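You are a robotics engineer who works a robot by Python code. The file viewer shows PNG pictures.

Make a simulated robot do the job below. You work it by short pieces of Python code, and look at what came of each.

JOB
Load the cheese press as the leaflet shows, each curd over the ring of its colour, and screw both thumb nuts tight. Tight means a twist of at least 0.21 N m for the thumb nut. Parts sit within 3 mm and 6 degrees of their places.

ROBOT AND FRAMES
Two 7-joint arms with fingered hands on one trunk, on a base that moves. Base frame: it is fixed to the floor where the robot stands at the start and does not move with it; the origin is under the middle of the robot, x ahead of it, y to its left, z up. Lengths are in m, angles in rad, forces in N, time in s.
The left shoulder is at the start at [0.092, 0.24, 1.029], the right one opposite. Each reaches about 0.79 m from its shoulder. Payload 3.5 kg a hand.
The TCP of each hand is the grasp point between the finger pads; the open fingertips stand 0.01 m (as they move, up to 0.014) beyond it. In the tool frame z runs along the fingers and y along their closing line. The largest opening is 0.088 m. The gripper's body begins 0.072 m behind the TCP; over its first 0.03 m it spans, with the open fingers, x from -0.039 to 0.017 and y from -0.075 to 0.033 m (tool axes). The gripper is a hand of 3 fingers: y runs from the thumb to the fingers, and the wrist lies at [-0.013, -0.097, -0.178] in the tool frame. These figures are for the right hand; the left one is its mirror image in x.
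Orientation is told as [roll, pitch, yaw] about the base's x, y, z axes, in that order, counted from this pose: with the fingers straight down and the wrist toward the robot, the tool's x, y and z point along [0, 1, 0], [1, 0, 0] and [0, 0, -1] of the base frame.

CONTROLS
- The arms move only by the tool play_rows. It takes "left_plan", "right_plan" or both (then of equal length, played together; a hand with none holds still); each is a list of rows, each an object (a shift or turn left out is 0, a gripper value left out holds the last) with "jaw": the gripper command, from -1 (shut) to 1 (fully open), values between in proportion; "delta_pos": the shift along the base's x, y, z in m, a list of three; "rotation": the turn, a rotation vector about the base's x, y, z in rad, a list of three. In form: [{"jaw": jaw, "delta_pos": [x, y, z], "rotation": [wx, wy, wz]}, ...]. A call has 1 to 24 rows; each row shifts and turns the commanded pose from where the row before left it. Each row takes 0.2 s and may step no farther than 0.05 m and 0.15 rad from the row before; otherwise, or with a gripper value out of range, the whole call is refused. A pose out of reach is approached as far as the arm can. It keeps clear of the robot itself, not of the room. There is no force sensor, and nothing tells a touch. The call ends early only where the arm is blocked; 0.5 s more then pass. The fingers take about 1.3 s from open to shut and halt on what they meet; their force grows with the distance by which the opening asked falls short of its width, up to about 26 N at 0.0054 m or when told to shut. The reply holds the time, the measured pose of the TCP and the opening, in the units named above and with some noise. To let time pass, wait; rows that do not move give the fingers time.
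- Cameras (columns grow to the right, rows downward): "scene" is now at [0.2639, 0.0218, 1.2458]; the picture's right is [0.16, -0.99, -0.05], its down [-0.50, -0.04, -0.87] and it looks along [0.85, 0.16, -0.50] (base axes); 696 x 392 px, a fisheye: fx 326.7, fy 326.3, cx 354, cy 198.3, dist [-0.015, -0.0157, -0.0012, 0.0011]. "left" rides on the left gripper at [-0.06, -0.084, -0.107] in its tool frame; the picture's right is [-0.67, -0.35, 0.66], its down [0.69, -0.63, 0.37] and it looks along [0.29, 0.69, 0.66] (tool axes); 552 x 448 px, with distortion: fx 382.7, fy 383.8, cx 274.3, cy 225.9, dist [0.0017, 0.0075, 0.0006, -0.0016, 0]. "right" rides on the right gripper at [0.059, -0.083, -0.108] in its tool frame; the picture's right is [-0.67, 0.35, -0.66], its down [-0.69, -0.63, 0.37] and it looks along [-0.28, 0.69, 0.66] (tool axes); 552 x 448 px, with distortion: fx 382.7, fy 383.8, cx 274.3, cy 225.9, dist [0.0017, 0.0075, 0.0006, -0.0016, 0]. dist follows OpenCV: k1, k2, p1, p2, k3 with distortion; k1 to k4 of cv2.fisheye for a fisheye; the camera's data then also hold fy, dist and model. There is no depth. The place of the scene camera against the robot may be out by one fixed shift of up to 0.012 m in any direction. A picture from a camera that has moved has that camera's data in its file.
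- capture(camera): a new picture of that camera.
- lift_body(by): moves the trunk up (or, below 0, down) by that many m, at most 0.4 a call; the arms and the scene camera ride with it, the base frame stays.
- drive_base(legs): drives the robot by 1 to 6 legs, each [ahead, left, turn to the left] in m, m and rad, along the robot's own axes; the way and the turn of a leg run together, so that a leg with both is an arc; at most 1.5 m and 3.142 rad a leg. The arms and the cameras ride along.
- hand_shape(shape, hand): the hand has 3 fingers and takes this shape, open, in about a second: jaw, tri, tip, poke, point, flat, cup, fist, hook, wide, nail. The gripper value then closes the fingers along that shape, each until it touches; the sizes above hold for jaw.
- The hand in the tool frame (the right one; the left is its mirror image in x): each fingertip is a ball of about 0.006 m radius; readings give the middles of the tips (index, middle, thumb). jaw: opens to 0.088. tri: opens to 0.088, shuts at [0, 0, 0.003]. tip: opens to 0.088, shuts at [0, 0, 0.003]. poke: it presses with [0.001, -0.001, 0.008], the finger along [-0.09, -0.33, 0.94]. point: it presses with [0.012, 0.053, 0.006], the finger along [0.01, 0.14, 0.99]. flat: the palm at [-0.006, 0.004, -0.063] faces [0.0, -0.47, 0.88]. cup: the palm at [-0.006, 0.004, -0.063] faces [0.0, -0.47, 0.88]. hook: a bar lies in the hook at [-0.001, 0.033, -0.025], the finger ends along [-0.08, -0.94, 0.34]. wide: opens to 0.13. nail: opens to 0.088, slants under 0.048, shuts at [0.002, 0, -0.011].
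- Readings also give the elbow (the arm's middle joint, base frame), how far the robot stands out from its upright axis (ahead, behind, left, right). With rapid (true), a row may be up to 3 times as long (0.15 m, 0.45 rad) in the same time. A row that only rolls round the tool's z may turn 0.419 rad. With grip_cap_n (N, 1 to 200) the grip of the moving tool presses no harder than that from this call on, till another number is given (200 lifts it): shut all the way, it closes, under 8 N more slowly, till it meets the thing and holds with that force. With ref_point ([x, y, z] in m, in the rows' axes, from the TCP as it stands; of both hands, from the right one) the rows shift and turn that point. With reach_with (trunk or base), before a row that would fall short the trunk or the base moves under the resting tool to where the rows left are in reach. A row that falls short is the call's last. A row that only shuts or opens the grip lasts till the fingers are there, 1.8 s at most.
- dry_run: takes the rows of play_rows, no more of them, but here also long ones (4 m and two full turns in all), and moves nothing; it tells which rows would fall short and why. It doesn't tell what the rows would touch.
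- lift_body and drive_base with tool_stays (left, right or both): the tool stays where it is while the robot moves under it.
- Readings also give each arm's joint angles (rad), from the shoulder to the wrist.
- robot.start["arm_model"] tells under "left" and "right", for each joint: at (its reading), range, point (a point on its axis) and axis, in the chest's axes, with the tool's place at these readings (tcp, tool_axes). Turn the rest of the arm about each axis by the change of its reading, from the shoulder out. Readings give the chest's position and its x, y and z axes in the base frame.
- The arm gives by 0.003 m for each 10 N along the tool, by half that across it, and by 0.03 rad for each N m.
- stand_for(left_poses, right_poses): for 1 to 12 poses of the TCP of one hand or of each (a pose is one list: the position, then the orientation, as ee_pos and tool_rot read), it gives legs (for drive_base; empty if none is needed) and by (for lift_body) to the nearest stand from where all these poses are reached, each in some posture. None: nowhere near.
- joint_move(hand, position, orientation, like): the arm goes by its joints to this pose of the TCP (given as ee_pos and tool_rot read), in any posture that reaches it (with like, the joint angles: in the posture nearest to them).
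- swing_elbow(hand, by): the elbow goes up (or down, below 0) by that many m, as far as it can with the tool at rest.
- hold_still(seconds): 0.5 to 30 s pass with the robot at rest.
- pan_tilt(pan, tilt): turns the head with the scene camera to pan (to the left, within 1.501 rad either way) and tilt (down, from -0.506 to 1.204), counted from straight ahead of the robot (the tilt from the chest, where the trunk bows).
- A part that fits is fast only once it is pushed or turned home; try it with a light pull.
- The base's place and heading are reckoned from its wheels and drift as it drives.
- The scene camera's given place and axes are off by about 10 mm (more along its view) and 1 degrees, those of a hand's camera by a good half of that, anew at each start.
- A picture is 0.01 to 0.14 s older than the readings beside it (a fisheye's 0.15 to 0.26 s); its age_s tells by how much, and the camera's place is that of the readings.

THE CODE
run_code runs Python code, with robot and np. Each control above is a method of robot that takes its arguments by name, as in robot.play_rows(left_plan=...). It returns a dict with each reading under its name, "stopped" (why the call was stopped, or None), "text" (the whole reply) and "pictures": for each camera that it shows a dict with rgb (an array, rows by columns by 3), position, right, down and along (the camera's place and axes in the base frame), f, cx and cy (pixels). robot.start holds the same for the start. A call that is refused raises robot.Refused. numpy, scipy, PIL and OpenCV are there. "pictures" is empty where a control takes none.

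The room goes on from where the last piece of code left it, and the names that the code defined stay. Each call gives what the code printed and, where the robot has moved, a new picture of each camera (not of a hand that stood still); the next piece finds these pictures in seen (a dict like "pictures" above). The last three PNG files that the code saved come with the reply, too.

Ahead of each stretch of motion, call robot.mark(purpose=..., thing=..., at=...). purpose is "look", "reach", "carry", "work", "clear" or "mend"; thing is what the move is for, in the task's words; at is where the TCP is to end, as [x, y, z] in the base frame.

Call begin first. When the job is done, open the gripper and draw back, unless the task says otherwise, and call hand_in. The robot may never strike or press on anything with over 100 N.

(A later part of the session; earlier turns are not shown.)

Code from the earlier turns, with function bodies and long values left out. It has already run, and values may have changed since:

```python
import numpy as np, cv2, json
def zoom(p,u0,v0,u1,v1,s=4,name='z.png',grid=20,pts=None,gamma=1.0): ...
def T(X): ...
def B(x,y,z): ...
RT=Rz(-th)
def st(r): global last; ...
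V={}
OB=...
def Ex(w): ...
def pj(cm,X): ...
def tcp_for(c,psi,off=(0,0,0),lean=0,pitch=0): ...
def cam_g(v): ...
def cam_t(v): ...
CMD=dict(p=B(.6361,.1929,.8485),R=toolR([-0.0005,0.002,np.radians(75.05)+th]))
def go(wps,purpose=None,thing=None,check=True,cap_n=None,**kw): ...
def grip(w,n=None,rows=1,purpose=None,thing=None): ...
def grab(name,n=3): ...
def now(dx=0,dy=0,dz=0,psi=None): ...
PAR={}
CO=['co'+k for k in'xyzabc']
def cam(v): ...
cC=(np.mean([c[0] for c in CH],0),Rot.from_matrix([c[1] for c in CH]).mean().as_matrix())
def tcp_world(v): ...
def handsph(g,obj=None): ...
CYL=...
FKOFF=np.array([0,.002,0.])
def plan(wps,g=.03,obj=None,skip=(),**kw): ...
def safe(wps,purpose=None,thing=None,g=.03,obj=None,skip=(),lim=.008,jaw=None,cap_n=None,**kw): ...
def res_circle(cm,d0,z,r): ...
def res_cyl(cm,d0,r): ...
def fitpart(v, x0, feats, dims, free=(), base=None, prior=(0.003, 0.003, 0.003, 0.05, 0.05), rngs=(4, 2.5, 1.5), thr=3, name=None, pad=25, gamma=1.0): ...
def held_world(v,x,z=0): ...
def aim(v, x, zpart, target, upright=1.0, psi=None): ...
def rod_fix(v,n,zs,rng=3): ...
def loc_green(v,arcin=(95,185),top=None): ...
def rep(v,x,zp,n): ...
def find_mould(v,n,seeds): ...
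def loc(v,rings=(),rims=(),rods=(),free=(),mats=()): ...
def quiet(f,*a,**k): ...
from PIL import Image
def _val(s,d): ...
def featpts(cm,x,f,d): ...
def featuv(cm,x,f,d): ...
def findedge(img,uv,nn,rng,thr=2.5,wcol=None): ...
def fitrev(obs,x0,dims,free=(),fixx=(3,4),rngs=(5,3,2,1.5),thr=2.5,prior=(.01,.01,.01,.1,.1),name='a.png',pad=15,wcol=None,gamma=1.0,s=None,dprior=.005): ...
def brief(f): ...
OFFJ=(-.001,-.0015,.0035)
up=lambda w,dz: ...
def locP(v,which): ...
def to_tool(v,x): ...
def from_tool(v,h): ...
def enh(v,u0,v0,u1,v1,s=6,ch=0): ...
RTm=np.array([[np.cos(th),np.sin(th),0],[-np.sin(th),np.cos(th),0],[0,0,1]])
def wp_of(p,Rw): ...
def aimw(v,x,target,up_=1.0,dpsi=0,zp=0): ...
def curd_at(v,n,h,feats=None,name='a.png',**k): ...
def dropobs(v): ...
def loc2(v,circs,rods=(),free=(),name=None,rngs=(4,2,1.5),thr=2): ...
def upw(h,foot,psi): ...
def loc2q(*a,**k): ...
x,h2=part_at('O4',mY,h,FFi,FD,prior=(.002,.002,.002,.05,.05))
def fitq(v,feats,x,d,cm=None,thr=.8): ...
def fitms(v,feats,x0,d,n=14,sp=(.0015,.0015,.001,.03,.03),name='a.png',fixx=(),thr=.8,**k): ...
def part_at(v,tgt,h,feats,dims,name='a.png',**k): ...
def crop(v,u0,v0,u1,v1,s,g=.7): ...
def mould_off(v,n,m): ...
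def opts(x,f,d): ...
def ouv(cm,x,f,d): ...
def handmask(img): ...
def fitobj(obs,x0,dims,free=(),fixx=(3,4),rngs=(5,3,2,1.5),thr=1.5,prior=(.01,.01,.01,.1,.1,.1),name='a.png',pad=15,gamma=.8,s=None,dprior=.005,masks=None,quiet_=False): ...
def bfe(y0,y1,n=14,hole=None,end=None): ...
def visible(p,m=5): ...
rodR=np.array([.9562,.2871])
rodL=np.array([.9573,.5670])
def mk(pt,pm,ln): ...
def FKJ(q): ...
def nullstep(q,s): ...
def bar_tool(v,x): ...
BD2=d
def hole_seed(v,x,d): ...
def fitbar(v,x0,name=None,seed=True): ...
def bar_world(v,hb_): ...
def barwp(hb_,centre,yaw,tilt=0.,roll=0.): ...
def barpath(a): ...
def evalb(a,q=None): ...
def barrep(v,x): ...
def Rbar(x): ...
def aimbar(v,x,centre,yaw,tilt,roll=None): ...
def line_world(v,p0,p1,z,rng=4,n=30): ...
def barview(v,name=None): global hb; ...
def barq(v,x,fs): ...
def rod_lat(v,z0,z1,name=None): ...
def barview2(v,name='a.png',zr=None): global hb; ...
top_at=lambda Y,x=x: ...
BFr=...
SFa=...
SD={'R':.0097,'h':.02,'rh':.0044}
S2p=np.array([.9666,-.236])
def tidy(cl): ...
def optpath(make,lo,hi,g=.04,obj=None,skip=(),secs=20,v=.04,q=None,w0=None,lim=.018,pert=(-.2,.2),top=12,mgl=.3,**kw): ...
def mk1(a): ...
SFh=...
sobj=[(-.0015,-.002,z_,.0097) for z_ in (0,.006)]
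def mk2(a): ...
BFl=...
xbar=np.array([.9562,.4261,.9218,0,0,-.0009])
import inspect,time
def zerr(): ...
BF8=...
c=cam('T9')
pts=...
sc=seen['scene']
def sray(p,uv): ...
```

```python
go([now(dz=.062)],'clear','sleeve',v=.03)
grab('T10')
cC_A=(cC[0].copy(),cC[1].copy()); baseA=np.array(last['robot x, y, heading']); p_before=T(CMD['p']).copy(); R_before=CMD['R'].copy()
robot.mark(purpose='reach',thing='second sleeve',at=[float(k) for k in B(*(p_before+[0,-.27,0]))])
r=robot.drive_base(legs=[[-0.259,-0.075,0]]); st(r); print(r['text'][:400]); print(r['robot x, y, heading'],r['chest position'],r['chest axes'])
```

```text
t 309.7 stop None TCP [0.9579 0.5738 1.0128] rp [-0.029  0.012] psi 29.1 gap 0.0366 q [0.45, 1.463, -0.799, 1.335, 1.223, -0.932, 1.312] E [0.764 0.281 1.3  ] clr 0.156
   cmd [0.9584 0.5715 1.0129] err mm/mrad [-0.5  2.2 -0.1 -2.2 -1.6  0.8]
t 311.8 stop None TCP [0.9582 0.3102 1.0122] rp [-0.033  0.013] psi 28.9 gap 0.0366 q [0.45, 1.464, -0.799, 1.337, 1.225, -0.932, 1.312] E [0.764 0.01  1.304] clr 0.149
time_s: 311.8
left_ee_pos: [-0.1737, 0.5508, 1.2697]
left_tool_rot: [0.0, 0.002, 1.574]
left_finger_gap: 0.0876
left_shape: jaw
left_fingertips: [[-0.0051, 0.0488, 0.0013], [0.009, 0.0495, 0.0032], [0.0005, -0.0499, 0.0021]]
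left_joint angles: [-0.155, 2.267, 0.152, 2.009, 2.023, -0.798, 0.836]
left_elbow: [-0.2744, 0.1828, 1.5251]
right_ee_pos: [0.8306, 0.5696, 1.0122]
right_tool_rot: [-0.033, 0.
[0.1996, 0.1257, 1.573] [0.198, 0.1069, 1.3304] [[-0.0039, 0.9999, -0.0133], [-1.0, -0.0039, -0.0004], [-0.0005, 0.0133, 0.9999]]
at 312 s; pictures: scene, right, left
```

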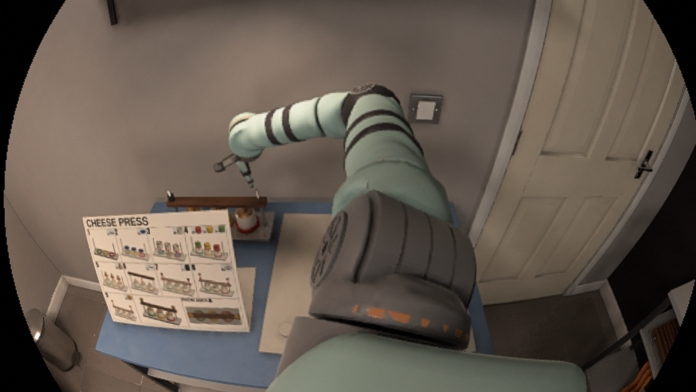

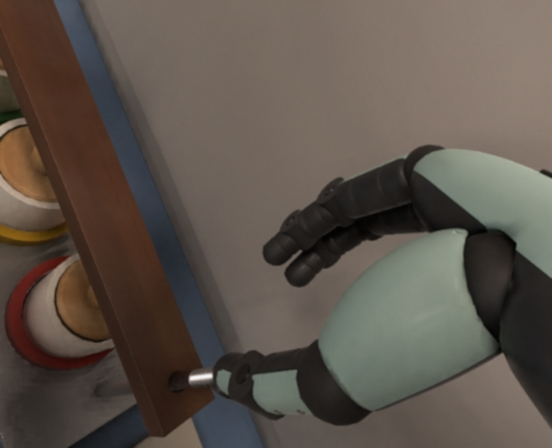

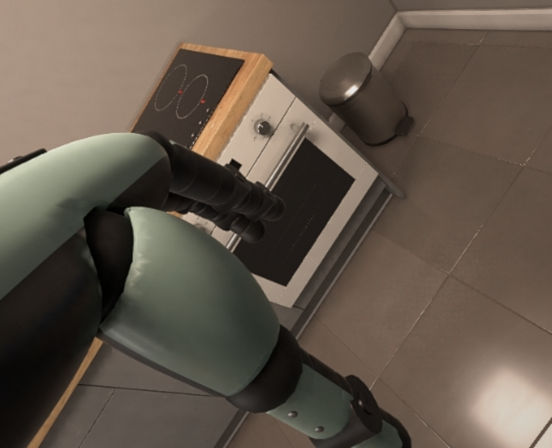

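```python
cs=[robot.capture(camera='right') for i in range(4)]
print(cs[0].keys())
for c_ in cs: print(c_['pictures']['right']['position'], c_.get('right_ee_pos'), c_.get('chest position'))
print([ (n,PAR[n]) for n in CO], FKOFF); print(BFr)
```

```text
dict_keys(['stopped', 'text', 'taken', 'pictures'])
[0.7282 0.5554 1.1202] None None
[0.7282 0.5554 1.1202] None None
[0.7282 0.5554 1.1202] None None
[0.7282 0.5554 1.1202] None None
[('cox', np.float64(-0.0009131907997688505)), ('coy', np.float64(-0.000786518742676925)), ('coz', np.float64(-0.0005139014861032528)), ('coa', np.float64(-0.0009725061392363195)), ('cob', np.float64(-8.213254431175572e-05)), ('coc', np.float64(-5.950730539686761e-06))] [0.    0.002 0.   ]
[('l', ('w', -0.06, 'hb'), ('w', 0.05, 'hb'), 16), ('l', ('-w', -0.15, 'hb'), ('-w', 0.01, 'hb'), 16), ('l', ('-w', -0.14, 0), ('-w', 0.0, 0), 16), ('o', (0, '-S', 'hb'), 'rh', [(60, 230)], 12), ('l', ('-w+.002', '-L', 'hb'), ('-.002', '-L', 'hb'), 5)]
at 312 s; pictures: none, as the robot has not moved
```

```python
def resync(name):
    global cC
    p=grab(name); del p['cmd']
    t,Rt=tcp_world(name); co=np.array([PAR[n] for n in CO])
    CMD['p']=RTm@(t-co[:3]) if False else B(*(t-co[:3])); CMD['R']=RT.T@Ex(co[3:]).T@Rt
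    p['cmd']=(CMD['p'].copy(),CMD['R'].copy())
    cC=(T(np.array(last['chest position'])),RT@np.array(last['chest axes']).T)
    print('CMD',np.round(now(),4),'reading',T(np.array(last['right_ee_pos'])),cC[0])
resync('U0')
print(cam_g('U0')[1],cam_t('U0')[1])
BFr2=[('l', ('w', -0.11, 'hb'), ('w', 0.0, 'hb'), 20), ('l', ('-w', -0.15, 'hb'), ('-w', 0.0, 'hb'), 20), ('l', ('-w', -0.15, 0), ('-w', -0.02, 0), 20), ('o', (0, '-S', 'hb'), 'rh', [(100, 270)], 12), ('l', ('-w+.002', '-L', 'hb'), ('w-.002', '-L', 'hb'), 10)]
xx,dd=fitobj([('U0',BFr2)],xbar,BD2,fixx=(3,4),rngs=(10,6,3,2,1.5),name='a.png')
print(xx-xbar)
xx,dd=fitobj([('T10',BFl)],xbar,BD2,fixx=(3,4,5),name='b.png')
```

```text
CMD [ 0.9591  0.3109  1.0127 28.9703  1.854   0.7931] reading [0.9582 0.3102 1.0122] [0.2202 0.0463 1.3304]
[0.8597 0.3289 1.1152] [0.8594 0.3291 1.1151]
fit [ 0.9552  0.4276  0.9219  0.      0.     -0.002 ] {} sd mm [0.2  0.11 0.33 0.71]
    [(20, 20, 0.11, 0.11), (17, 20, -0.36, 0.37), (19, 20, 0.25, 0.25), (15, 15, 0.17, 0.17), (10, 10, -0.13, 0.13)]
[-0.001   0.0015  0.0001  0.      0.     -0.0011]
fit [ 0.9568  0.4257  0.9217  0.      0.     -0.0009] {} sd mm [0.18 0.07 0.36]
    [(5, 8, 0.21, 0.21), (9, 10, 0.01, 0.07), (14, 16, -0.27, 0.27), (15, 16, 0.2, 0.2), (10, 10, 0.08, 0.23), (0, 15, 0, 0)]
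at 312 s; pictures: a.png, b.png
```

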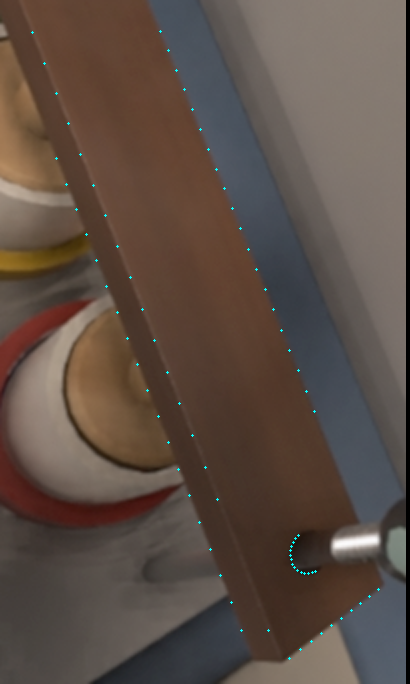

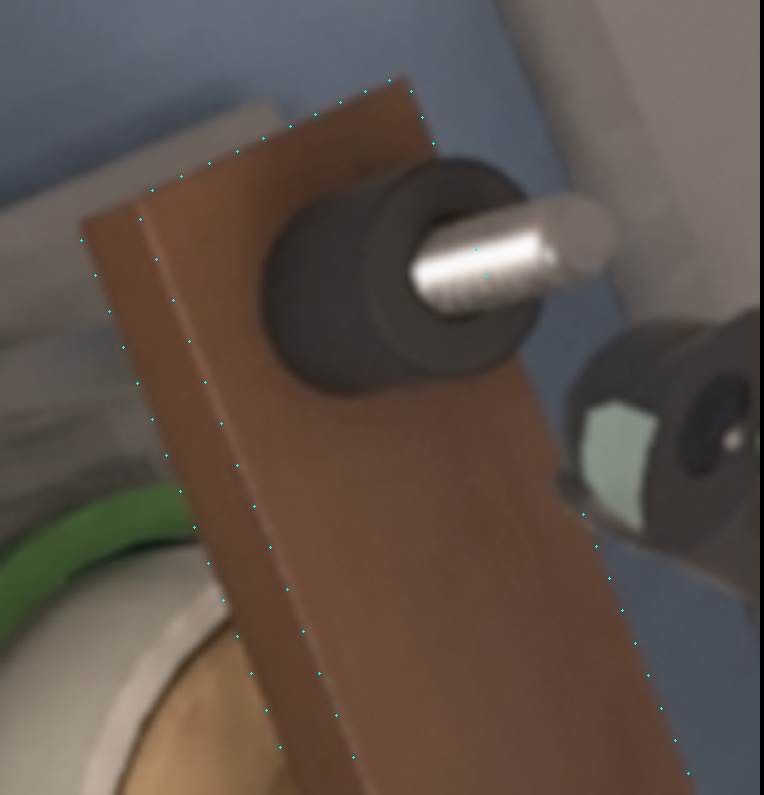

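```python
print(CYL); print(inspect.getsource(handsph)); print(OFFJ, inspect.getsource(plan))
dB=np.array([-.001,.0015])
S2b=np.array(S2p[:2])+dB
def mk(a):
    return [(a[1],a[2],a[3],a[4]), tcp_for((*S2b,.885),a[0],(-.0015,-.002,0))]
a=optpath(mk,[-70,.88,-.1,.97,-50],[30,.97,.2,1.03,30],g=.04,skip=('s2',),secs=15)
```

```text
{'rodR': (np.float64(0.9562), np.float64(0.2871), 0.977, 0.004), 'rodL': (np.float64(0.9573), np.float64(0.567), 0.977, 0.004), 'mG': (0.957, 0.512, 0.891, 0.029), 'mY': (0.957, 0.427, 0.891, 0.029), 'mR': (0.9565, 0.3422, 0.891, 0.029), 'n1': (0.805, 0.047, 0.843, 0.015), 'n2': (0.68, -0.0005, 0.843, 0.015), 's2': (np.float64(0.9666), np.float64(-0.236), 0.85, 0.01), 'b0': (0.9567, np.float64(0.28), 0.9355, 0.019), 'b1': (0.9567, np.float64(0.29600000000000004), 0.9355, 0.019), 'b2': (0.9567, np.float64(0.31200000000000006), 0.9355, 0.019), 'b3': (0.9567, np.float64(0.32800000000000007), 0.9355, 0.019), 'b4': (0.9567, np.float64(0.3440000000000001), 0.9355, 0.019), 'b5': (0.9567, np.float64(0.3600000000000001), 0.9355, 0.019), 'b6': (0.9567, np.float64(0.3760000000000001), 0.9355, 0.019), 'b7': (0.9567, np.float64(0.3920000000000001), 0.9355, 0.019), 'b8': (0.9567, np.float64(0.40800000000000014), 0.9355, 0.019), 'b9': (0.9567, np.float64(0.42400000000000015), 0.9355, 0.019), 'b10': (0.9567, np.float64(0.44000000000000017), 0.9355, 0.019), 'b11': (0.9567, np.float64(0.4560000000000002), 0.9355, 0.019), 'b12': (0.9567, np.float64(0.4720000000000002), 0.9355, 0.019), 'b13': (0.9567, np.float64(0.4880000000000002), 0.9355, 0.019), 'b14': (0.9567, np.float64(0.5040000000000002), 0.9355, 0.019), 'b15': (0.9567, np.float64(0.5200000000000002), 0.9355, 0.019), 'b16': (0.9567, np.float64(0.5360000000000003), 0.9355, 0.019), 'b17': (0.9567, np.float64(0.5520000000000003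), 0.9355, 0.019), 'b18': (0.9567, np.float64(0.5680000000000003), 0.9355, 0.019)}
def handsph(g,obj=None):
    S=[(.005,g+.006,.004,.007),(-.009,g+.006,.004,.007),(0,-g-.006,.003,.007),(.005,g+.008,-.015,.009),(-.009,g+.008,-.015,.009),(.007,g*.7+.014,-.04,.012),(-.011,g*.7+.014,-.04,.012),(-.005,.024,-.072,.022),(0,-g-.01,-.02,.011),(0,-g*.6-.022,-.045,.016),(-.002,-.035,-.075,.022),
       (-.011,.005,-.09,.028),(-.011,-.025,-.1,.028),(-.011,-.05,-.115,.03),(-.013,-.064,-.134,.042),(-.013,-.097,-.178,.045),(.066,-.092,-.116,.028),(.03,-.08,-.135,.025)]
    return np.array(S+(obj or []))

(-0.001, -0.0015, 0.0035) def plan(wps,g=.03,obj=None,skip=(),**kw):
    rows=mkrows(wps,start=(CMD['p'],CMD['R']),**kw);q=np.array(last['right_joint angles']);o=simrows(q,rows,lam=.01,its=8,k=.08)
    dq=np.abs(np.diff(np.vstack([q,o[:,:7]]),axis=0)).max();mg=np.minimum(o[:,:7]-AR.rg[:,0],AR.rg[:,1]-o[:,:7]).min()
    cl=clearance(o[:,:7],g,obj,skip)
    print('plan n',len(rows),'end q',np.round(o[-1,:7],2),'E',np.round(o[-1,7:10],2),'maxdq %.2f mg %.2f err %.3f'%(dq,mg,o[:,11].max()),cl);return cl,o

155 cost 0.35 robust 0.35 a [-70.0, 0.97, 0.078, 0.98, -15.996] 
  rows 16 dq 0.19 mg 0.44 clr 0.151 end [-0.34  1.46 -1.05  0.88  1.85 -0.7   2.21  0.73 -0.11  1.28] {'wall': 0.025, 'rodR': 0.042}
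at 312 s; pictures: none, as the robot has not moved
```

```python
for ps in (-55,-40,-25):
    a=optpath(mk,[ps-.01,.9,-.05,.96,-40],[ps+.01,.96,.2,1.02,20],g=.04,skip=('s2',),secs=6)
```

```text
51 cost 0.36 robust 0.36 a [-54.994, 0.956, 0.13, 0.966, -8.054] 
  rows 16 dq 0.20 mg 0.40 clr 0.148 end [-0.39  1.51 -1.09  0.99  1.56 -0.45  2.21  0.73 -0.11  1.29] {'wall': 0.035, 'rodR': 0.037}
48 cost 0.40 robust 0.40 a [-39.998, 0.937, 0.196, 0.976, -33.443] 
  rows 22 dq 0.18 mg 0.36 clr 0.111 end [-0.44  1.53 -1.14  1.05  1.01 -0.24  2.47  0.73 -0.12  1.3 ] {'wall': 0.034, 'rodR': 0.033}
56 cost 0.83 robust 0.74 a [-25.005, 0.96, 0.156, 0.97, 8.299] 
  rows 15 dq 0.17 mg 0.13 clr 0.150 end [-0.66  1.46 -0.82  1.04  0.24 -0.16  2.84  0.72 -0.15  1.3 ] {'wall': 0.028, 'rodR': 0.037}
at 312 s; pictures: none, as the robot has not moved
```

```python
W=[(.956,.15,.985,-8), tcp_for((*S2b,.885),-60,(-.0015,-.002,0))]
plan(W+[tcp_for((*S2b,.8443),-60,(-.0015,-.002,0))],.04,None,('s2',),v=.04)
safe(W,'reach','second sleeve',g=.04,skip=('s2',),v=.04)
grab('U1')
x=fitms('U1',SFa,[*S2b,.8293,0,0],SD,fixx=(2,3,4),thr=.8,sp=(.002,.002,0,0,0),gamma=.7)
print(x[:2]-S2b)
```

```text
plan n 18 end q [-0.3   1.33 -1.07  0.74  1.69 -0.56  2.09] E [ 0.72 -0.11  1.24] maxdq 0.21 mg 0.40 err 0.000 {'wall': (0.035, 1, 4), 'table': (0.006, 17, 1), 'rodR': (0.039, 1, 0)}
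plan n 17 end q [-0.37  1.5  -1.09  0.96  1.67 -0.52  2.2 ] E [ 0.74 -0.11  1.29] maxdq 0.19 mg 0.40 err 0.000 {'wall': (0.035, 1, 4), 'rodR': (0.039, 1, 0)}
t 315.7 stop None TCP [ 0.9663 -0.2408  0.8876] rp [0.002 0.002] psi -59.8 gap 0.0366 q [-0.398, 1.501, -1.047, 0.97, 1.66, -0.541, 2.197] E [ 0.733 -0.118  1.289] clr 0.440
   cmd [ 0.9679 -0.2355  0.885 ] err mm/mrad [-1.6 -5.3  2.6  2.7 -0.7  4.2]
fit [ 0.9681 -0.2316  0.8293  0.      0.    ] {} sd mm [0.03 0.04]
    [(16, 16, -0.01, 0.15), (15, 16, -0.02, 0.22), (15, 15, -0.16, 0.16), (18, 18, -0.02, 0.32)]
   q 0.78
[0.0025 0.0029]
at 316 s; pictures: scene, right, left, a.png
```

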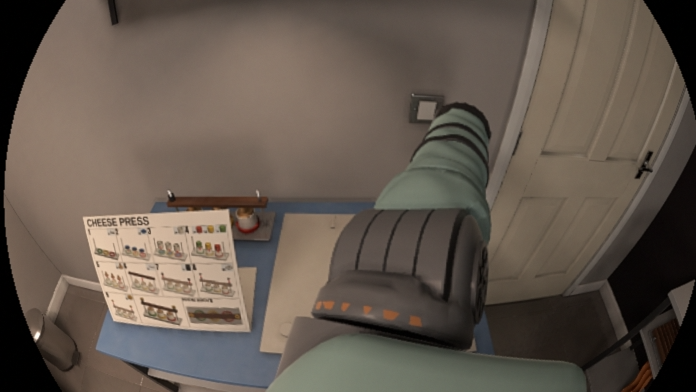

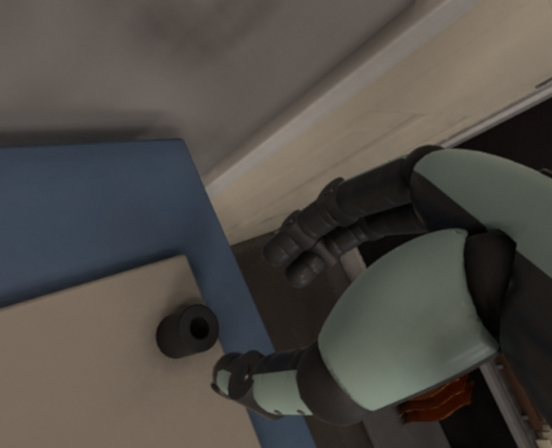

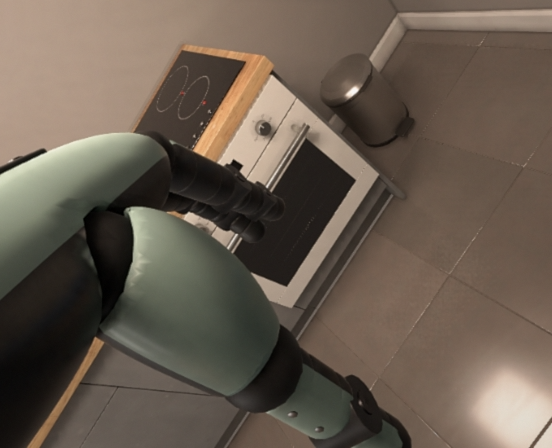

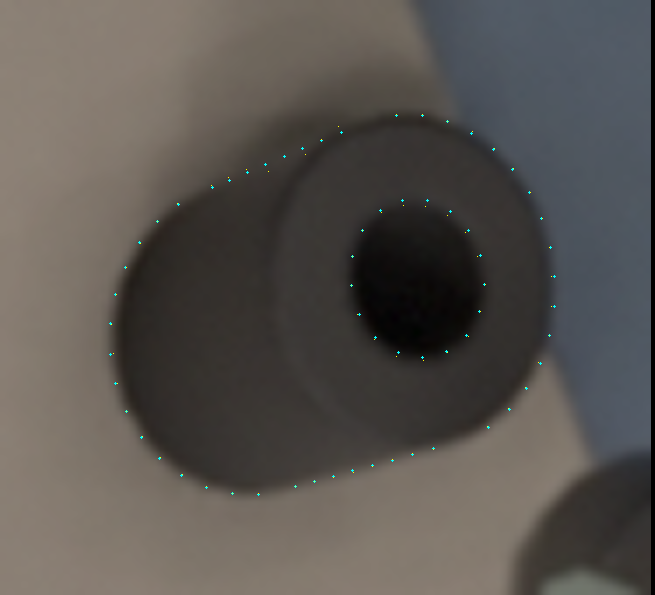

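```python
print(last['chest position'],last['chest axes'],last['robot x, y, heading'])
resync('U1')
print(cam_g('U1')[1],cam_t('U1')[1])
x=fitms('U1',SFa,[*S2b,.8293,0,0],SD,fixx=(2,3,4),thr=.8,sp=(.002,.002,0,0,0),gamma=.7,name=None)
x2=fitms('U1',SFa,[*x[:2],.8293,0,0],SD,fixx=(3,4),thr=.8,sp=(.002,.002,0,0,0),gamma=.7,name=None)
print(x[:2]-S2b)
```

```text
[0.2004, 0.0987, 1.3313] [[-0.0039, 1.0, -0.0077], [-1.0, -0.0039, 0.0009], [0.0009, 0.0078, 1.0]] [0.1995, 0.1257, 1.573]
CMD [  0.9664  -0.2402   0.8875 -59.7912  -0.0977   0.182 ] reading [ 0.9663 -0.2408  0.8876] [0.2202 0.0377 1.3313]
[ 0.9773 -0.143   0.9898] [ 0.9792 -0.1424  0.9918]
fit [ 0.9672 -0.2347  0.8293  0.      0.    ] {} sd mm [0.03 0.04]
    [(16, 16, 0.34, 0.34), (15, 16, 0.04, 0.26), (15, 15, 0.02, 0.06), (18, 18, -0.0, 0.24)]
   q 0.76
fit [ 0.9673 -0.2341  0.8303  0.      0.    ] {} sd mm [0.04 0.18 0.31]
    [(16, 16, 0.1, 0.22), (14, 16, -0.0, 0.21), (15, 15, -0.08, 0.11), (18, 18, -0.04, 0.31)]
   q 0.80
[ 0.0016 -0.0002]
at 316 s; pictures: none, as the robot has not moved
```

```python
S2b=x[:2].copy()
wg=tcp_for((*S2b,.8443),-60,(-.002,-.002,0))
co=np.array([PAR[n] for n in CO]); wg=tuple(np.array(wg[:3])-co[:3]*[1,1,0])+wg[3:]
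go([up(wg,.02),wg],'reach','second sleeve',v=.02,blend=.01)
grab('U2')
x=fitms('U2',SFa,[*S2b,.8293,0,0],SD,fixx=(2,3,4),thr=.8,sp=(.002,.002,0,0,0),gamma=.7)
print(to_tool('U2',x))
x2=fitms('U2',SFa,[*x[:2],.8293,0,0],SD,fixx=(3,4),thr=.8,sp=(.002,.002,0,0,0),gamma=.7,name=None)
print(to_tool('U2',x2))
```

```text
t 316.9 stop None TCP [ 0.9706 -0.2373  0.8434] rp [-0.001 -0.01 ] psi -60.2 gap 0.0366 q [-0.29, 1.312, -1.031, 0.719, 1.665, -0.606, 2.098] E [ 0.721 -0.113  1.24 ] clr 0.423
   cmd [ 0.9708 -0.2346  0.8443] err mm/mrad [-0.3 -2.7 -0.9 -9.2 -4.1 -3.8]
fit [ 0.9674 -0.2349  0.8293  0.      0.    ] {} sd mm [0.03 0.04]
    [(16, 16, -0.07, 0.17), (15, 16, -0.03, 0.29), (15, 15, -0.07, 0.15), (18, 18, -0.19, 0.32)]
   q 0.77
(array([-0.0013, -0.0026,  0.0144]), array([-0.0011,  0.0069, -1.    ]))
fit [ 0.9673 -0.2353  0.829   0.      0.    ] {} sd mm [0.05 0.18 0.2 ]
    [(16, 16, 0.02, 0.16), (16, 16, 0.01, 0.37), (15, 15, -0.02, 0.18), (18, 18, -0.15, 0.34)]
   q 0.77
(array([-0.0016, -0.0023,  0.0147]), array([-0.0011,  0.0069, -1.    ]))
at 317 s; pictures: scene, right, a.png
```

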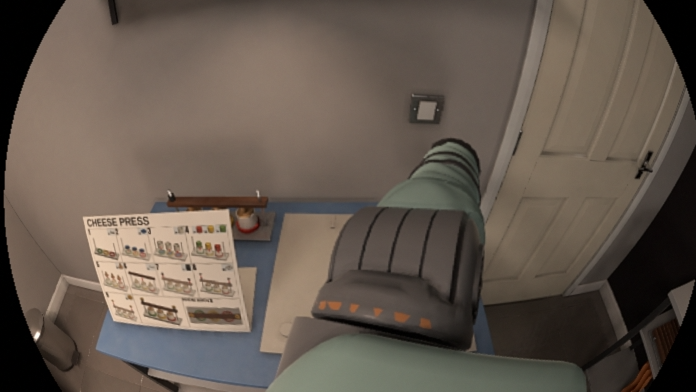

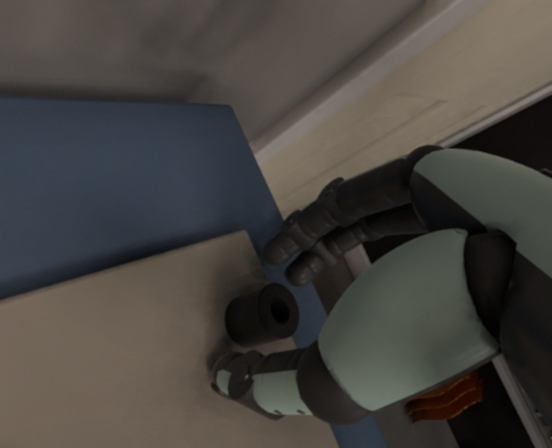

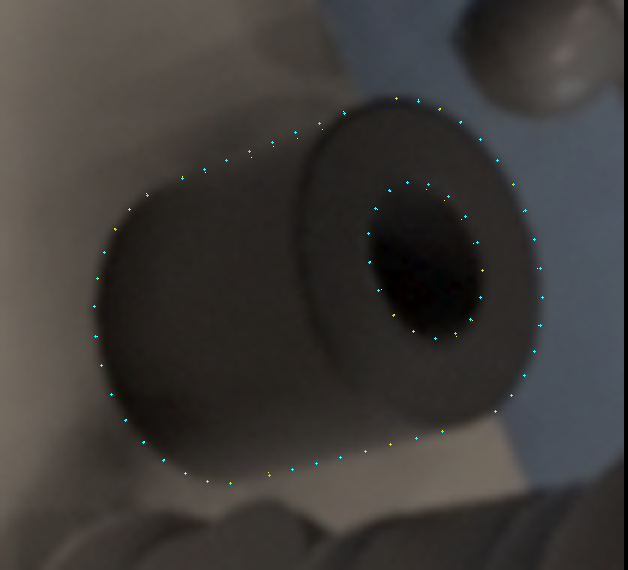

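```python
grip(0,8,purpose='reach',thing='second sleeve')
go([now(dz=.018)],'carry','second sleeve',v=.007)
grab('U3')
x,hh=part_at('U3',S2b,(np.array([-.002,-.002,.0146]),np.array([0,0,-1.])),SFh,SD,thr=.5,fixx=(2,),sp=(.001,.001,0,.05,.05),gamma=.6)
```

```text
t 318.6 stop None TCP [ 0.9704 -0.2376  0.8433] rp [-0.001 -0.01 ] psi -60.2 gap 0.0109 q [-0.291, 1.312, -1.031, 0.723, 1.663, -0.604, 2.101] E [ 0.721 -0.113  1.24 ] clr 0.423
   cmd [ 0.9708 -0.2346  0.8443] err mm/mrad [-0.4 -3.  -1.  -9.2 -4.1 -3.8]
[[0.0048, 0.0112, 0.0044], [-0.0092, 0.0118, 0.0048], [0.0007, -0.013, 0.0029]]
t 320.2 stop None TCP [ 0.9695 -0.236   0.8622] rp [-0.001 -0.01 ] psi -60.2 gap 0.01 q [-0.328, 1.393, -1.038, 0.833, 1.646, -0.597, 2.169] E [ 0.725 -0.116  1.257] clr 0.428
   cmd [ 0.9708 -0.2346  0.8623] err mm/mrad [-1.3 -1.4 -0.1 -9.2 -4.1 -3.8]
fit [ 0.9671 -0.2355  0.8471  0.0256  0.06  ] {} sd mm [0.07 0.1  8.09 6.49]
    [(5, 5, -0.01, 0.04), (8, 8, 0.02, 0.17), (8, 8, -0.06, 0.08), (9, 16, -0.47, 0.69), (5, 7, -0.01, 0.25)]
   q 0.69
U3 off mm [-0.1  -0.85] foot z 0.8471 axis (dx,dy) [ 0.06   -0.0256] tool (array([-0.002 , -0.0017,  0.0146]), array([ 0.0387,  0.0586, -0.9975])) tcp-cmd [-1.2 -1.3 -0.6]
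at 320 s; pictures: scene, right, a.png
```

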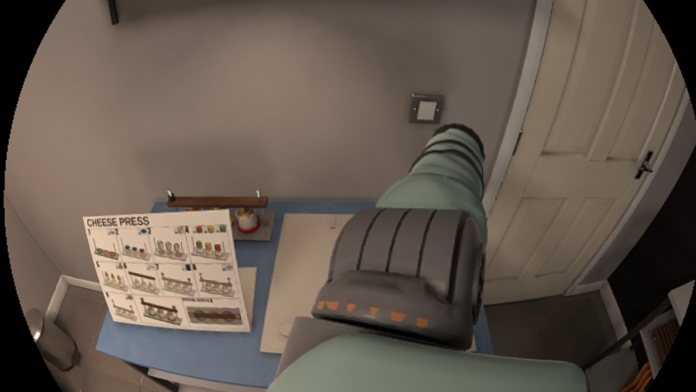

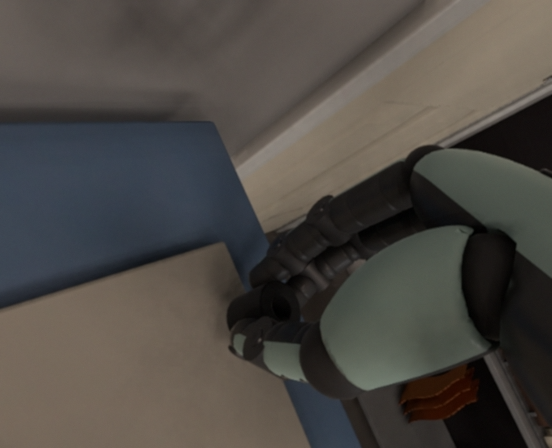

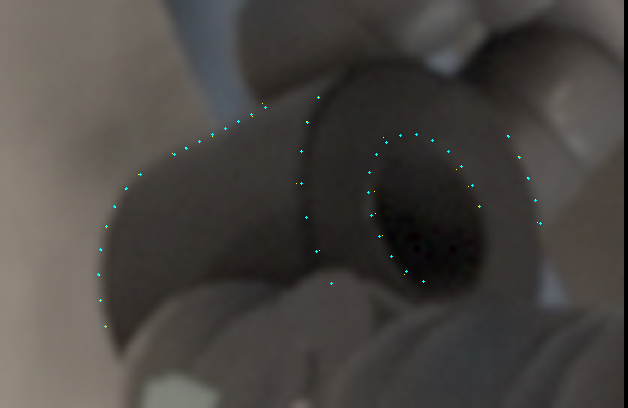

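```python
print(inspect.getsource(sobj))
h2=hh; rRB=np.array(rodR[:2])+dB
OB=[(-.002,-.002,.005,.014)]
def mk(a):
    e=upw(h2,(*rRB,.986),a[0])
    return [(a[1],a[2],a[3],a[4]), up((e[0],e[1]-.03,*e[2:]),.012), e]
a=optpath(mk,[-25,.9,-.2,.92,-60],[25,.96,.15,1.0,0],g=.006,obj=OB,skip=('s2','rodR'),secs=12)
```

```text
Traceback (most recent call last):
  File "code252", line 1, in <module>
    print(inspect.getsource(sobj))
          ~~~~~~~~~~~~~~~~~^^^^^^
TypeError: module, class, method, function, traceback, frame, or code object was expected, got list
at 320 s; pictures: none, as the robot has not moved
```

```python
print(sobj)
h2=hh; rRB=np.array(rodR[:2])+dB
def mk(a):
    e=upw(h2,(*rRB,.984),a[0])
    return [(a[1],a[2],a[3],a[4]), up((e[0],e[1]-.04,*e[2:]),.012), e]
a=optpath(mk,[-25,.9,-.2,.92,-60],[25,.96,.15,1.0,0],g=.006,obj=sobj,skip=('s2','rodR'),secs=12)
```

```text
[(-0.0015, -0.002, 0, 0.0097), (-0.0015, -0.002, 0.006, 0.0097)]
110 cost 0.30 robust 0.30 a [-18.672, 0.96, 0.15, 0.956, -29.639] 
  rows 15 dq 0.15 mg 0.39 clr 0.108 end [ 0.58  1.31 -0.88  1.28  1.22 -1.59  2.38  0.76  0.05  1.27] {'wall': 0.044, 'table': 0.023}
at 320 s; pictures: none, as the robot has not moved
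```

```python
e=upw(h2,(*rRB,.984),-10)
W=[(.958,.0,.955,-38), up((e[0],e[1]-.04,*e[2:]),.014), e]
cl,o=plan(W,.006,sobj,('s2',),v=.04)
if min(b[0] for n,b in cl.items() if n!='table')>0.003:
    go(W,'carry','second sleeve',v=.04)
    grab('U4')
    x,hh=part_at('U4',rRB,h2,SFh,SD,thr=.5,fixx=(2,),sp=(.001,.001,0,.05,.05),gamma=.6)
    zoom(V['U4'],120,220,360,448,4,'z.png',gamma=.6)
```

```text
plan n 15 end q [ 0.51  1.34 -0.82  1.34  1.14 -1.48  2.24] E [0.76 0.03 1.27] maxdq 0.17 mg 0.38 err 0.000 {'wall': (0.044, 0, 16), 'table': (0.025, 0, 19), 'rodR': (0.005, 14, 19)}
t 324.2 stop None TCP [0.9573 0.2894 0.9975] rp [ 0.039 -0.064] psi -9.9 gap 0.0105 q [0.503, 1.344, -0.819, 1.337, 1.138, -1.461, 2.229] E [0.758 0.031 1.277] clr 0.107
   cmd [0.9562 0.2898 0.9987] err mm/mrad [ 1.1 -0.4 -1.2 -0.7 -5.3  1.6]
fit [ 0.9559  0.2879  0.9831  0.0486 -0.0628] {} sd mm [0.12 0.07 4.33 7.42]
    [(4, 5, 0.39, 0.73), (8, 8, -0.03, 0.05), (8, 8, -0.03, 0.09), (15, 16, -0.33, 0.38), (6, 7, 0.27, 0.27)]
   q 0.64
U4 off mm [ 0.66 -0.71] foot z 0.9831 axis (dx,dy) [-0.0628 -0.0486] tool (array([-0.0021, -0.0013,  0.0146]), array([-0.0201,  0.0092, -0.9998])) tcp-cmd [ 0.2 -0.5 -0.9]
at 324 s; pictures: scene, right, a.png, z.png
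```

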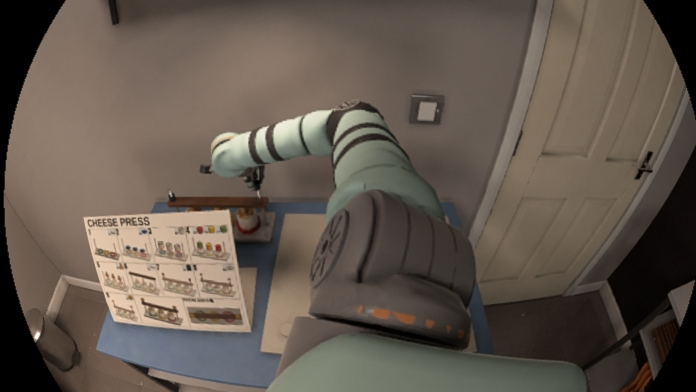

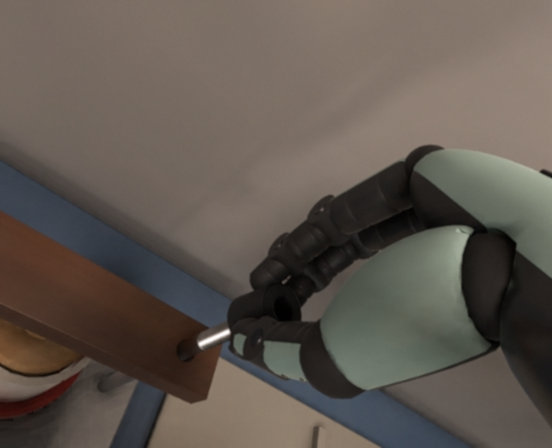

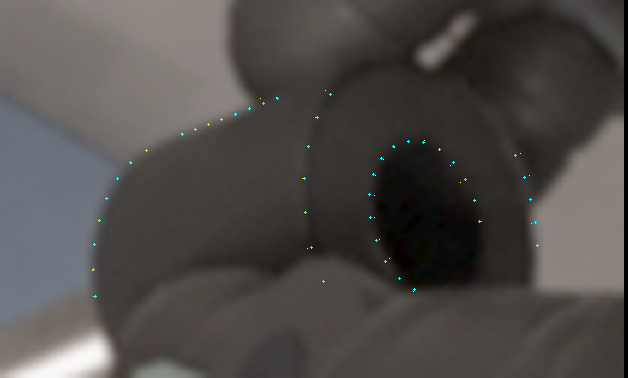

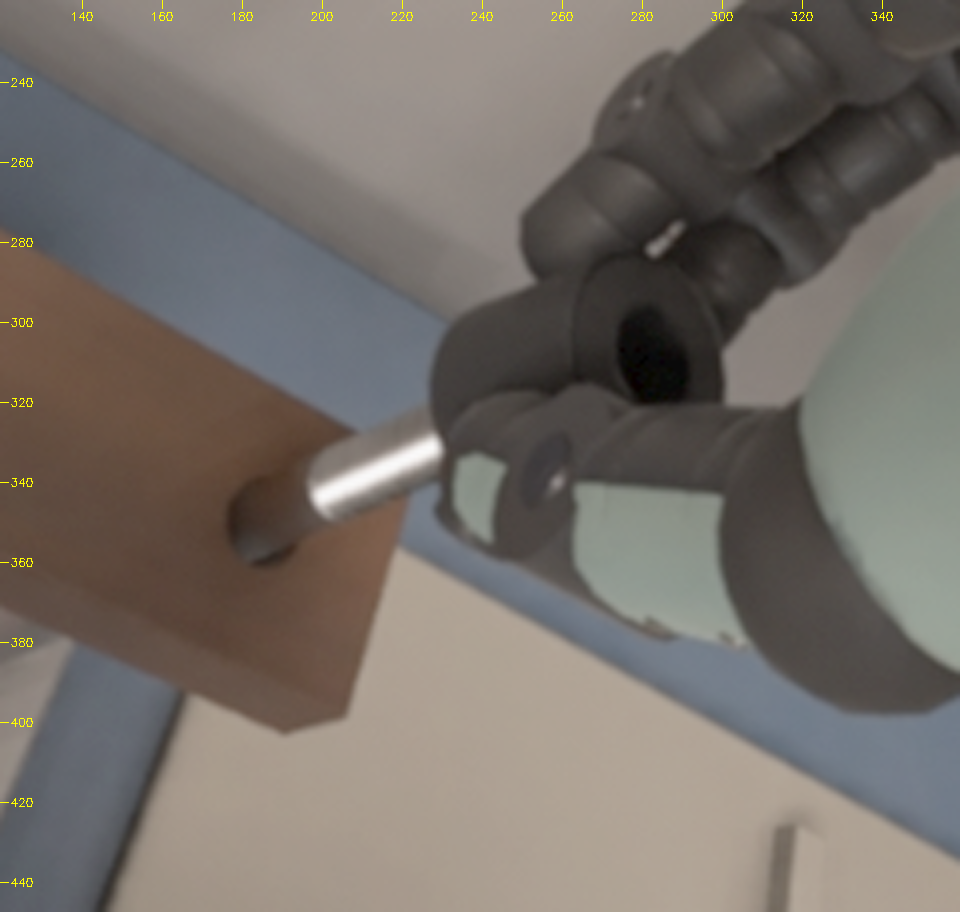

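```python
BFr3=[('l', ('w', -0.13, 'hb'), ('w', -0.04, 'hb'), 20), ('l', ('-w', -0.155, 'hb'), ('-w', -0.07, 'hb'), 20), ('l', ('-w', -0.155, 0), ('-w', -0.09, 0), 20), ('o', (0, '-S', 'hb'), 'rh', [(60, 250)], 12), ('l', ('-w+.002', '-L', 'hb'), ('w-.006', '-L', 'hb'), 10)]
xx,dd=fitobj([('U4',BFr3)],xbar,BD2,fixx=(3,4),rngs=(8,5,3,2,1.5),name='a.png')
hole=xx[:2]+.14*np.array([np.sin(xx[5]),-np.cos(xx[5])]); print('hole',hole,xx[2]+BD2['hb'])
xr,dr=fitrev([('U4',[('s','.954','.968','r',(1,-1),10)])],[*hole,0],{'r':.0039},fixx=(2,3,4),prior=(.0007,.0007,.01,.1,.1),thr=1,name='b.png',gamma=.7)
```

```text
fit [ 0.9547  0.4274  0.9228  0.      0.     -0.0001] {} sd mm [0.14 0.12 0.22 0.82]
    [(18, 20, 0.08, 0.08), (13, 20, -0.1, 0.18), (19, 20, 0.06, 0.1), (16, 16, 0.09, 0.25), (10, 10, -0.19, 0.19)]
hole [0.9546 0.2874] 0.9362406818165177
fit [0.9544 0.2884 0.     0.     0.    ] {} sd mm [0.6  0.58]
    [(14, 20, -0.01, 0.23)]
at 324 s; pictures: a.png, b.png
```

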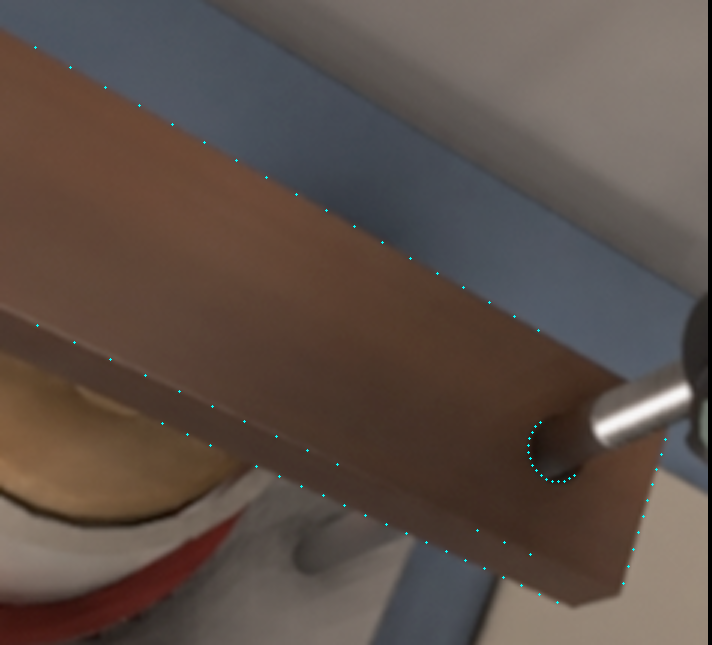

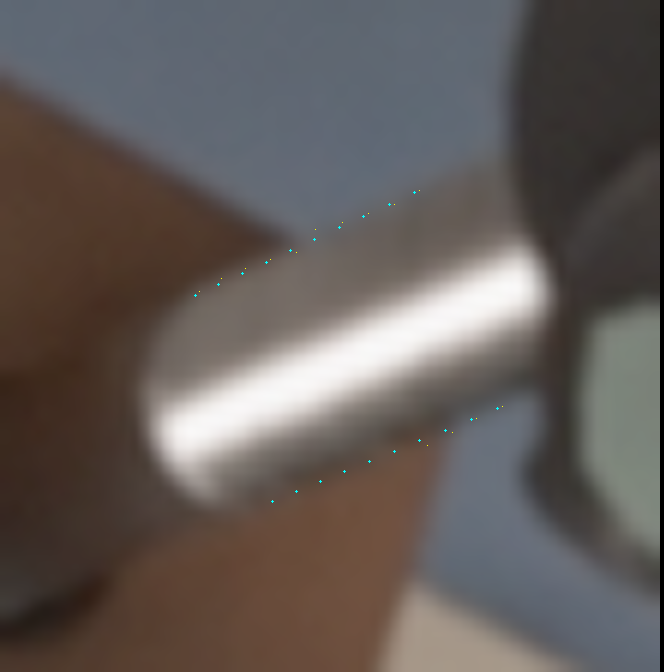

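```python
rt=(.9547,.2882)
w=aimw('U4',x,(*rt,0.9786),up_=.9);print(np.round(w,4))
go([w],'carry','second sleeve',v=.02,w=.04)
grab('U5')
x,hh=part_at('U5',rt,hh,SFh,SD,thr=.5,fixx=(2,),sp=(.001,.001,0,.05,.05),gamma=.6)
xx,dd=fitobj([('U5',BFr3)],xx,BD2,fixx=(3,4),rngs=(5,3,2,1.5),name=None)
hole=xx[:2]+.14*np.array([np.sin(xx[5]),-np.cos(xx[5])]); print('hole',hole,xx[2]+BD2['hb'])
xr,dr=fitrev([('U5',[('s','.954','.963','r',(1,-1),10)])],[*(hole+[0,.001]),0],{'r':.0039},fixx=(2,3,4),prior=(.0007,.0007,.01,.1,.1),thr=1,name='b.png',gamma=.7)
```

```text
[ 0.9559  0.2908  0.9941 -9.8952  0.8051 -0.6063]
t 325.3 stop None TCP [0.9554 0.2906 0.9926] rp [-0.012 -0.015] psi -10.0 gap 0.0105 q [0.536, 1.312, -0.819, 1.264, 1.206, -1.485, 2.142] E [0.755 0.045 1.272] clr 0.114
   cmd [0.9559 0.2908 0.9941] err mm/mrad [-0.5 -0.2 -1.5  1.3 -4.7 -1.2]
fit [ 0.9538  0.2883  0.9784  0.0121 -0.0006] {} sd mm [0.11 0.08 6.97 7.65]
    [(4, 5, -0.85, 0.85), (7, 8, -0.06, 0.06), (8, 8, -0.05, 0.13), (15, 16, -0.32, 0.37), (5, 7, 0.44, 0.44)]
   q 0.60
U5 off mm [-0.92  0.09] foot z 0.9784 axis (dx,dy) [-0.0006 -0.0121] tool (array([-0.002 , -0.0014,  0.0146]), array([-0.0254,  0.0154, -0.9996])) tcp-cmd [-0.6 -0.5 -1.1]
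fit [0.9537 0.4286 0.923  0.     0.     0.    ] {} sd mm [0.13 0.12 0.21 0.74]
    [(19, 20, 0.03, 0.04), (10, 20, -0.1, 0.12), (20, 20, 0.05, 0.11), (16, 16, -0.03, 0.15), (10, 10, -0.12, 0.12)]
hole [0.9538 0.2886] 0.9364316791495538
fit [0.9534 0.2898 0.     0.     0.    ] {} sd mm [0.47 0.51]
    [(11, 20, -0.04, 0.1)]
at 325 s; pictures: scene, right, a.png, b.png
```

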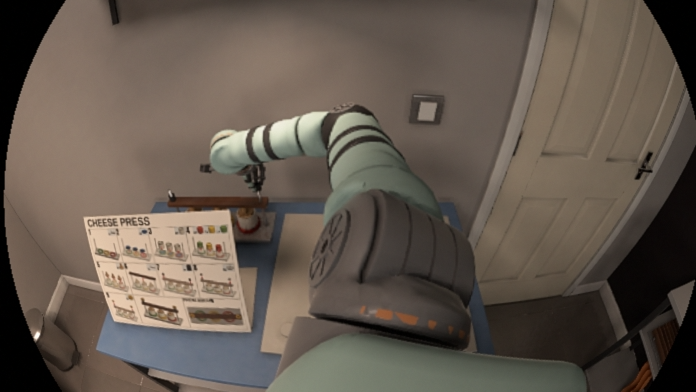

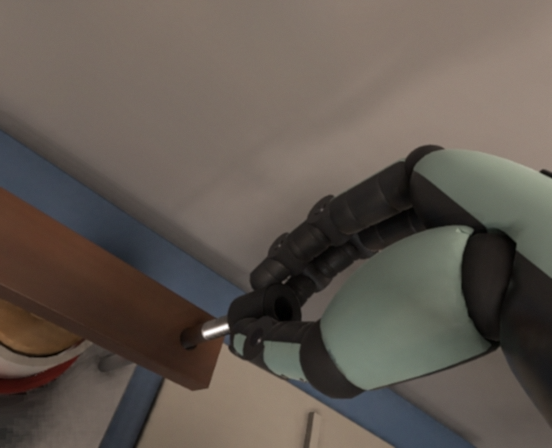

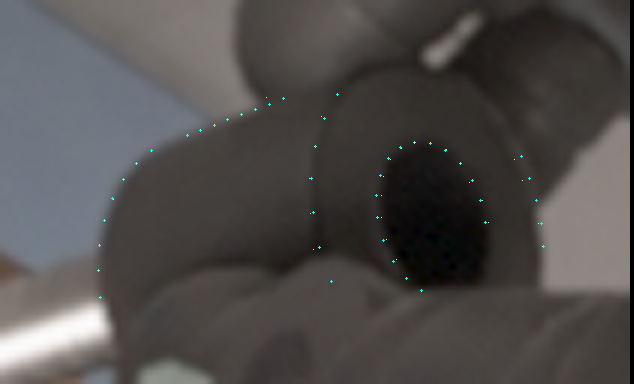

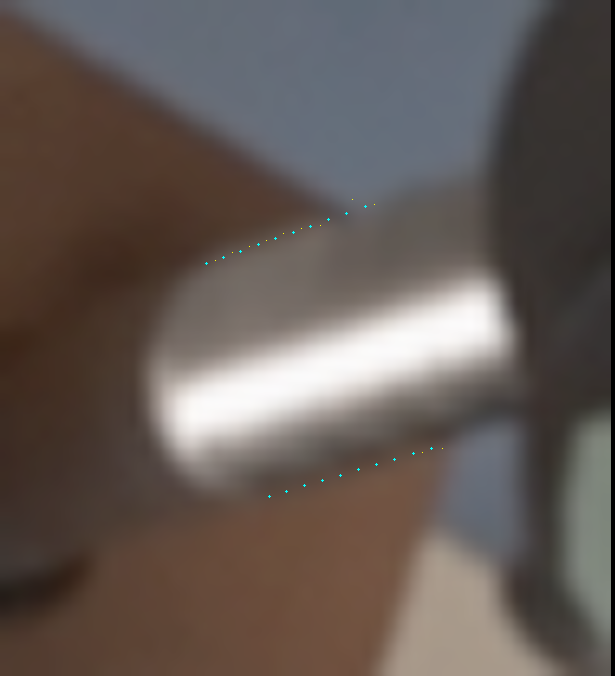

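```python
go([now(dy=.0011,dz=-.0005),now(dy=.0011,dz=-.009)],'carry','second sleeve',v=.005,blend=0,ease=False)
grab('U6')
x,hh=part_at('U6',rt,hh,SFh,SD,thr=.5,fixx=(2,),sp=(.001,.001,0,.05,.05),gamma=.6)
xx,dd=fitobj([('U6',BFr3)],xx,BD2,fixx=(3,4),rngs=(5,3,2,1.5),name=None)
hole=xx[:2]+.14*np.array([np.sin(xx[5]),-np.cos(xx[5])]); print('hole',hole,xx[2]+BD2['hb'])
zoom(V['U6'],160,240,340,400,5,'z.png',gamma=.6)
```

```text
t 326.1 stop None TCP [0.9568 0.2912 0.984 ] rp [-0.012 -0.015] psi -10.0 gap 0.0105 q [0.534, 1.293, -0.824, 1.244, 1.187, -1.47, 2.142] E [0.753 0.049 1.263] clr 0.109
   cmd [0.9559 0.2919 0.9851] err mm/mrad [ 0.9 -0.7 -1.1  1.3 -4.7 -1.2]
fit [0.9541 0.289  0.9696 0.0205 0.0071] {} sd mm [0.12 0.09 5.71 7.4 ]
    [(3, 5, -0.65, 0.65), (7, 8, -0.03, 0.06), (8, 8, -0.04, 0.1), (14, 16, -0.05, 0.19), (4, 7, 0.96, 0.96)]
   q 0.53
U6 off mm [-0.57  0.85] foot z 0.9696 axis (dx,dy) [ 0.0071 -0.0205] tool (array([-0.0021, -0.0014,  0.0146]), array([-0.0321,  0.0245, -0.9992])) tcp-cmd [-0.2 -0.8 -0.9]
fit [ 0.9547  0.4285  0.9229  0.      0.     -0.0005] {} sd mm [0.13 0.12 0.19 0.73]
    [(19, 20, 0.06, 0.06), (12, 20, -0.09, 0.22), (20, 20, 0.03, 0.07), (16, 16, 0.0, 0.22), (8, 10, -0.3, 0.3)]
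hole [0.9546 0.2885] 0.9363868619058716
at 326 s; pictures: scene, right, a.png, z.png
```

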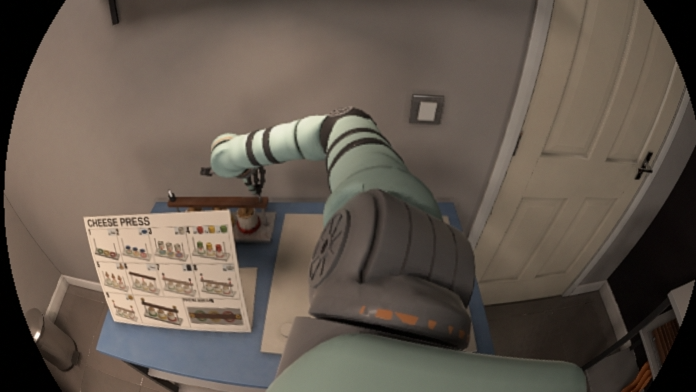

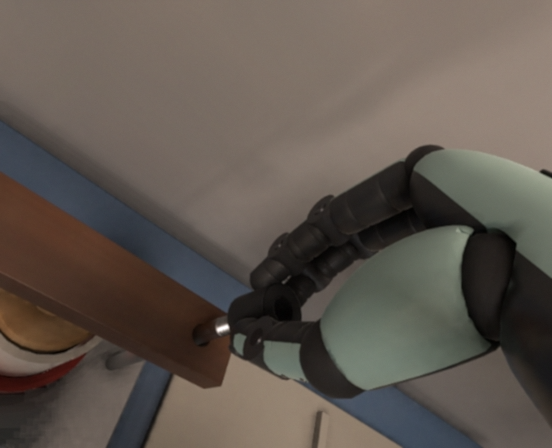

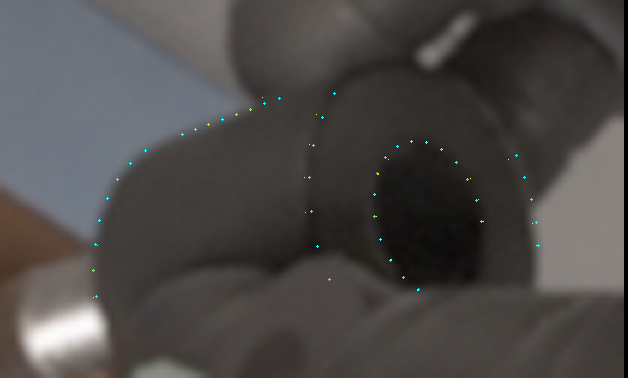

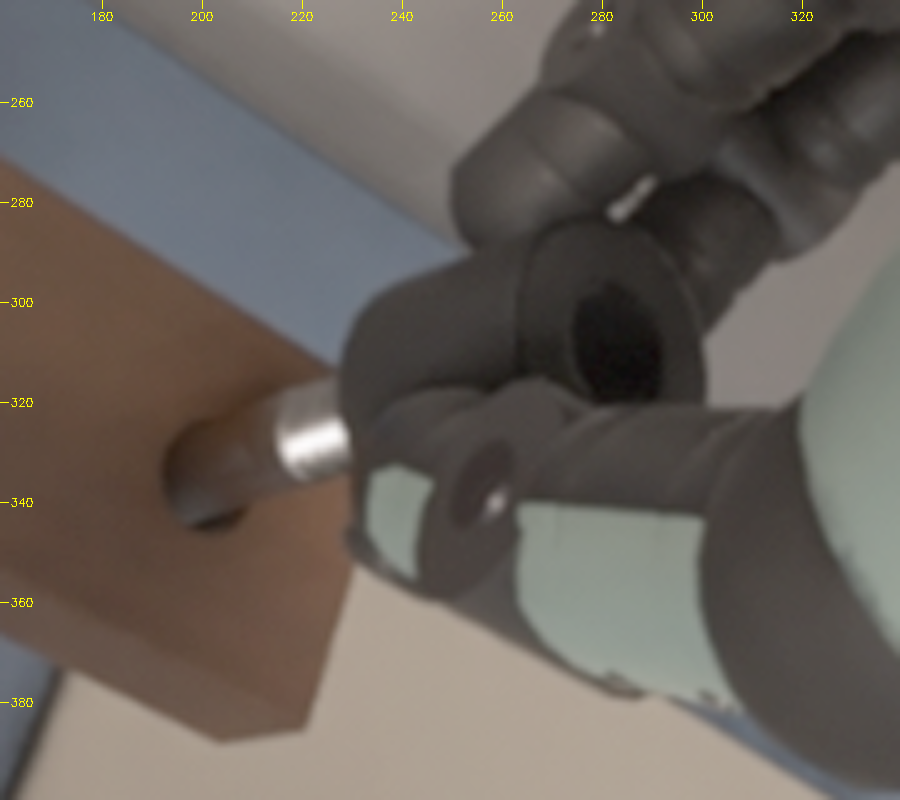

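```python
go([now(dy=.0003,dz=-.0315)],'carry','second sleeve',v=.008)
grab('U7')
c=cam('U7');pts=[];a_=np.linspace(0,2*np.pi,60);rt=(.9546,.2893)
for z in (.9364,.9564): pts+=list(pj(c,np.c_[rt[0]+.0097*np.cos(a_),rt[1]+.0097*np.sin(a_),0*a_+z]))
zoom(V['U7'],205,260,345,370,7,'z.png',gamma=.6,pts=pts)
```

```text
t 327.4 stop None TCP [0.9552 0.2921 0.9563] rp [-0.011 -0.021] psi -10.0 gap 0.0108 q [0.527, 1.229, -0.84, 1.168, 1.124, -1.412, 2.126] E [0.749 0.054 1.247] clr 0.089
   cmd [0.9559 0.2922 0.9536] err mm/mrad [ -0.7  -0.1   2.7   1.2 -10.8  -2.2]
at 327 s; pictures: scene, right, z.png
```

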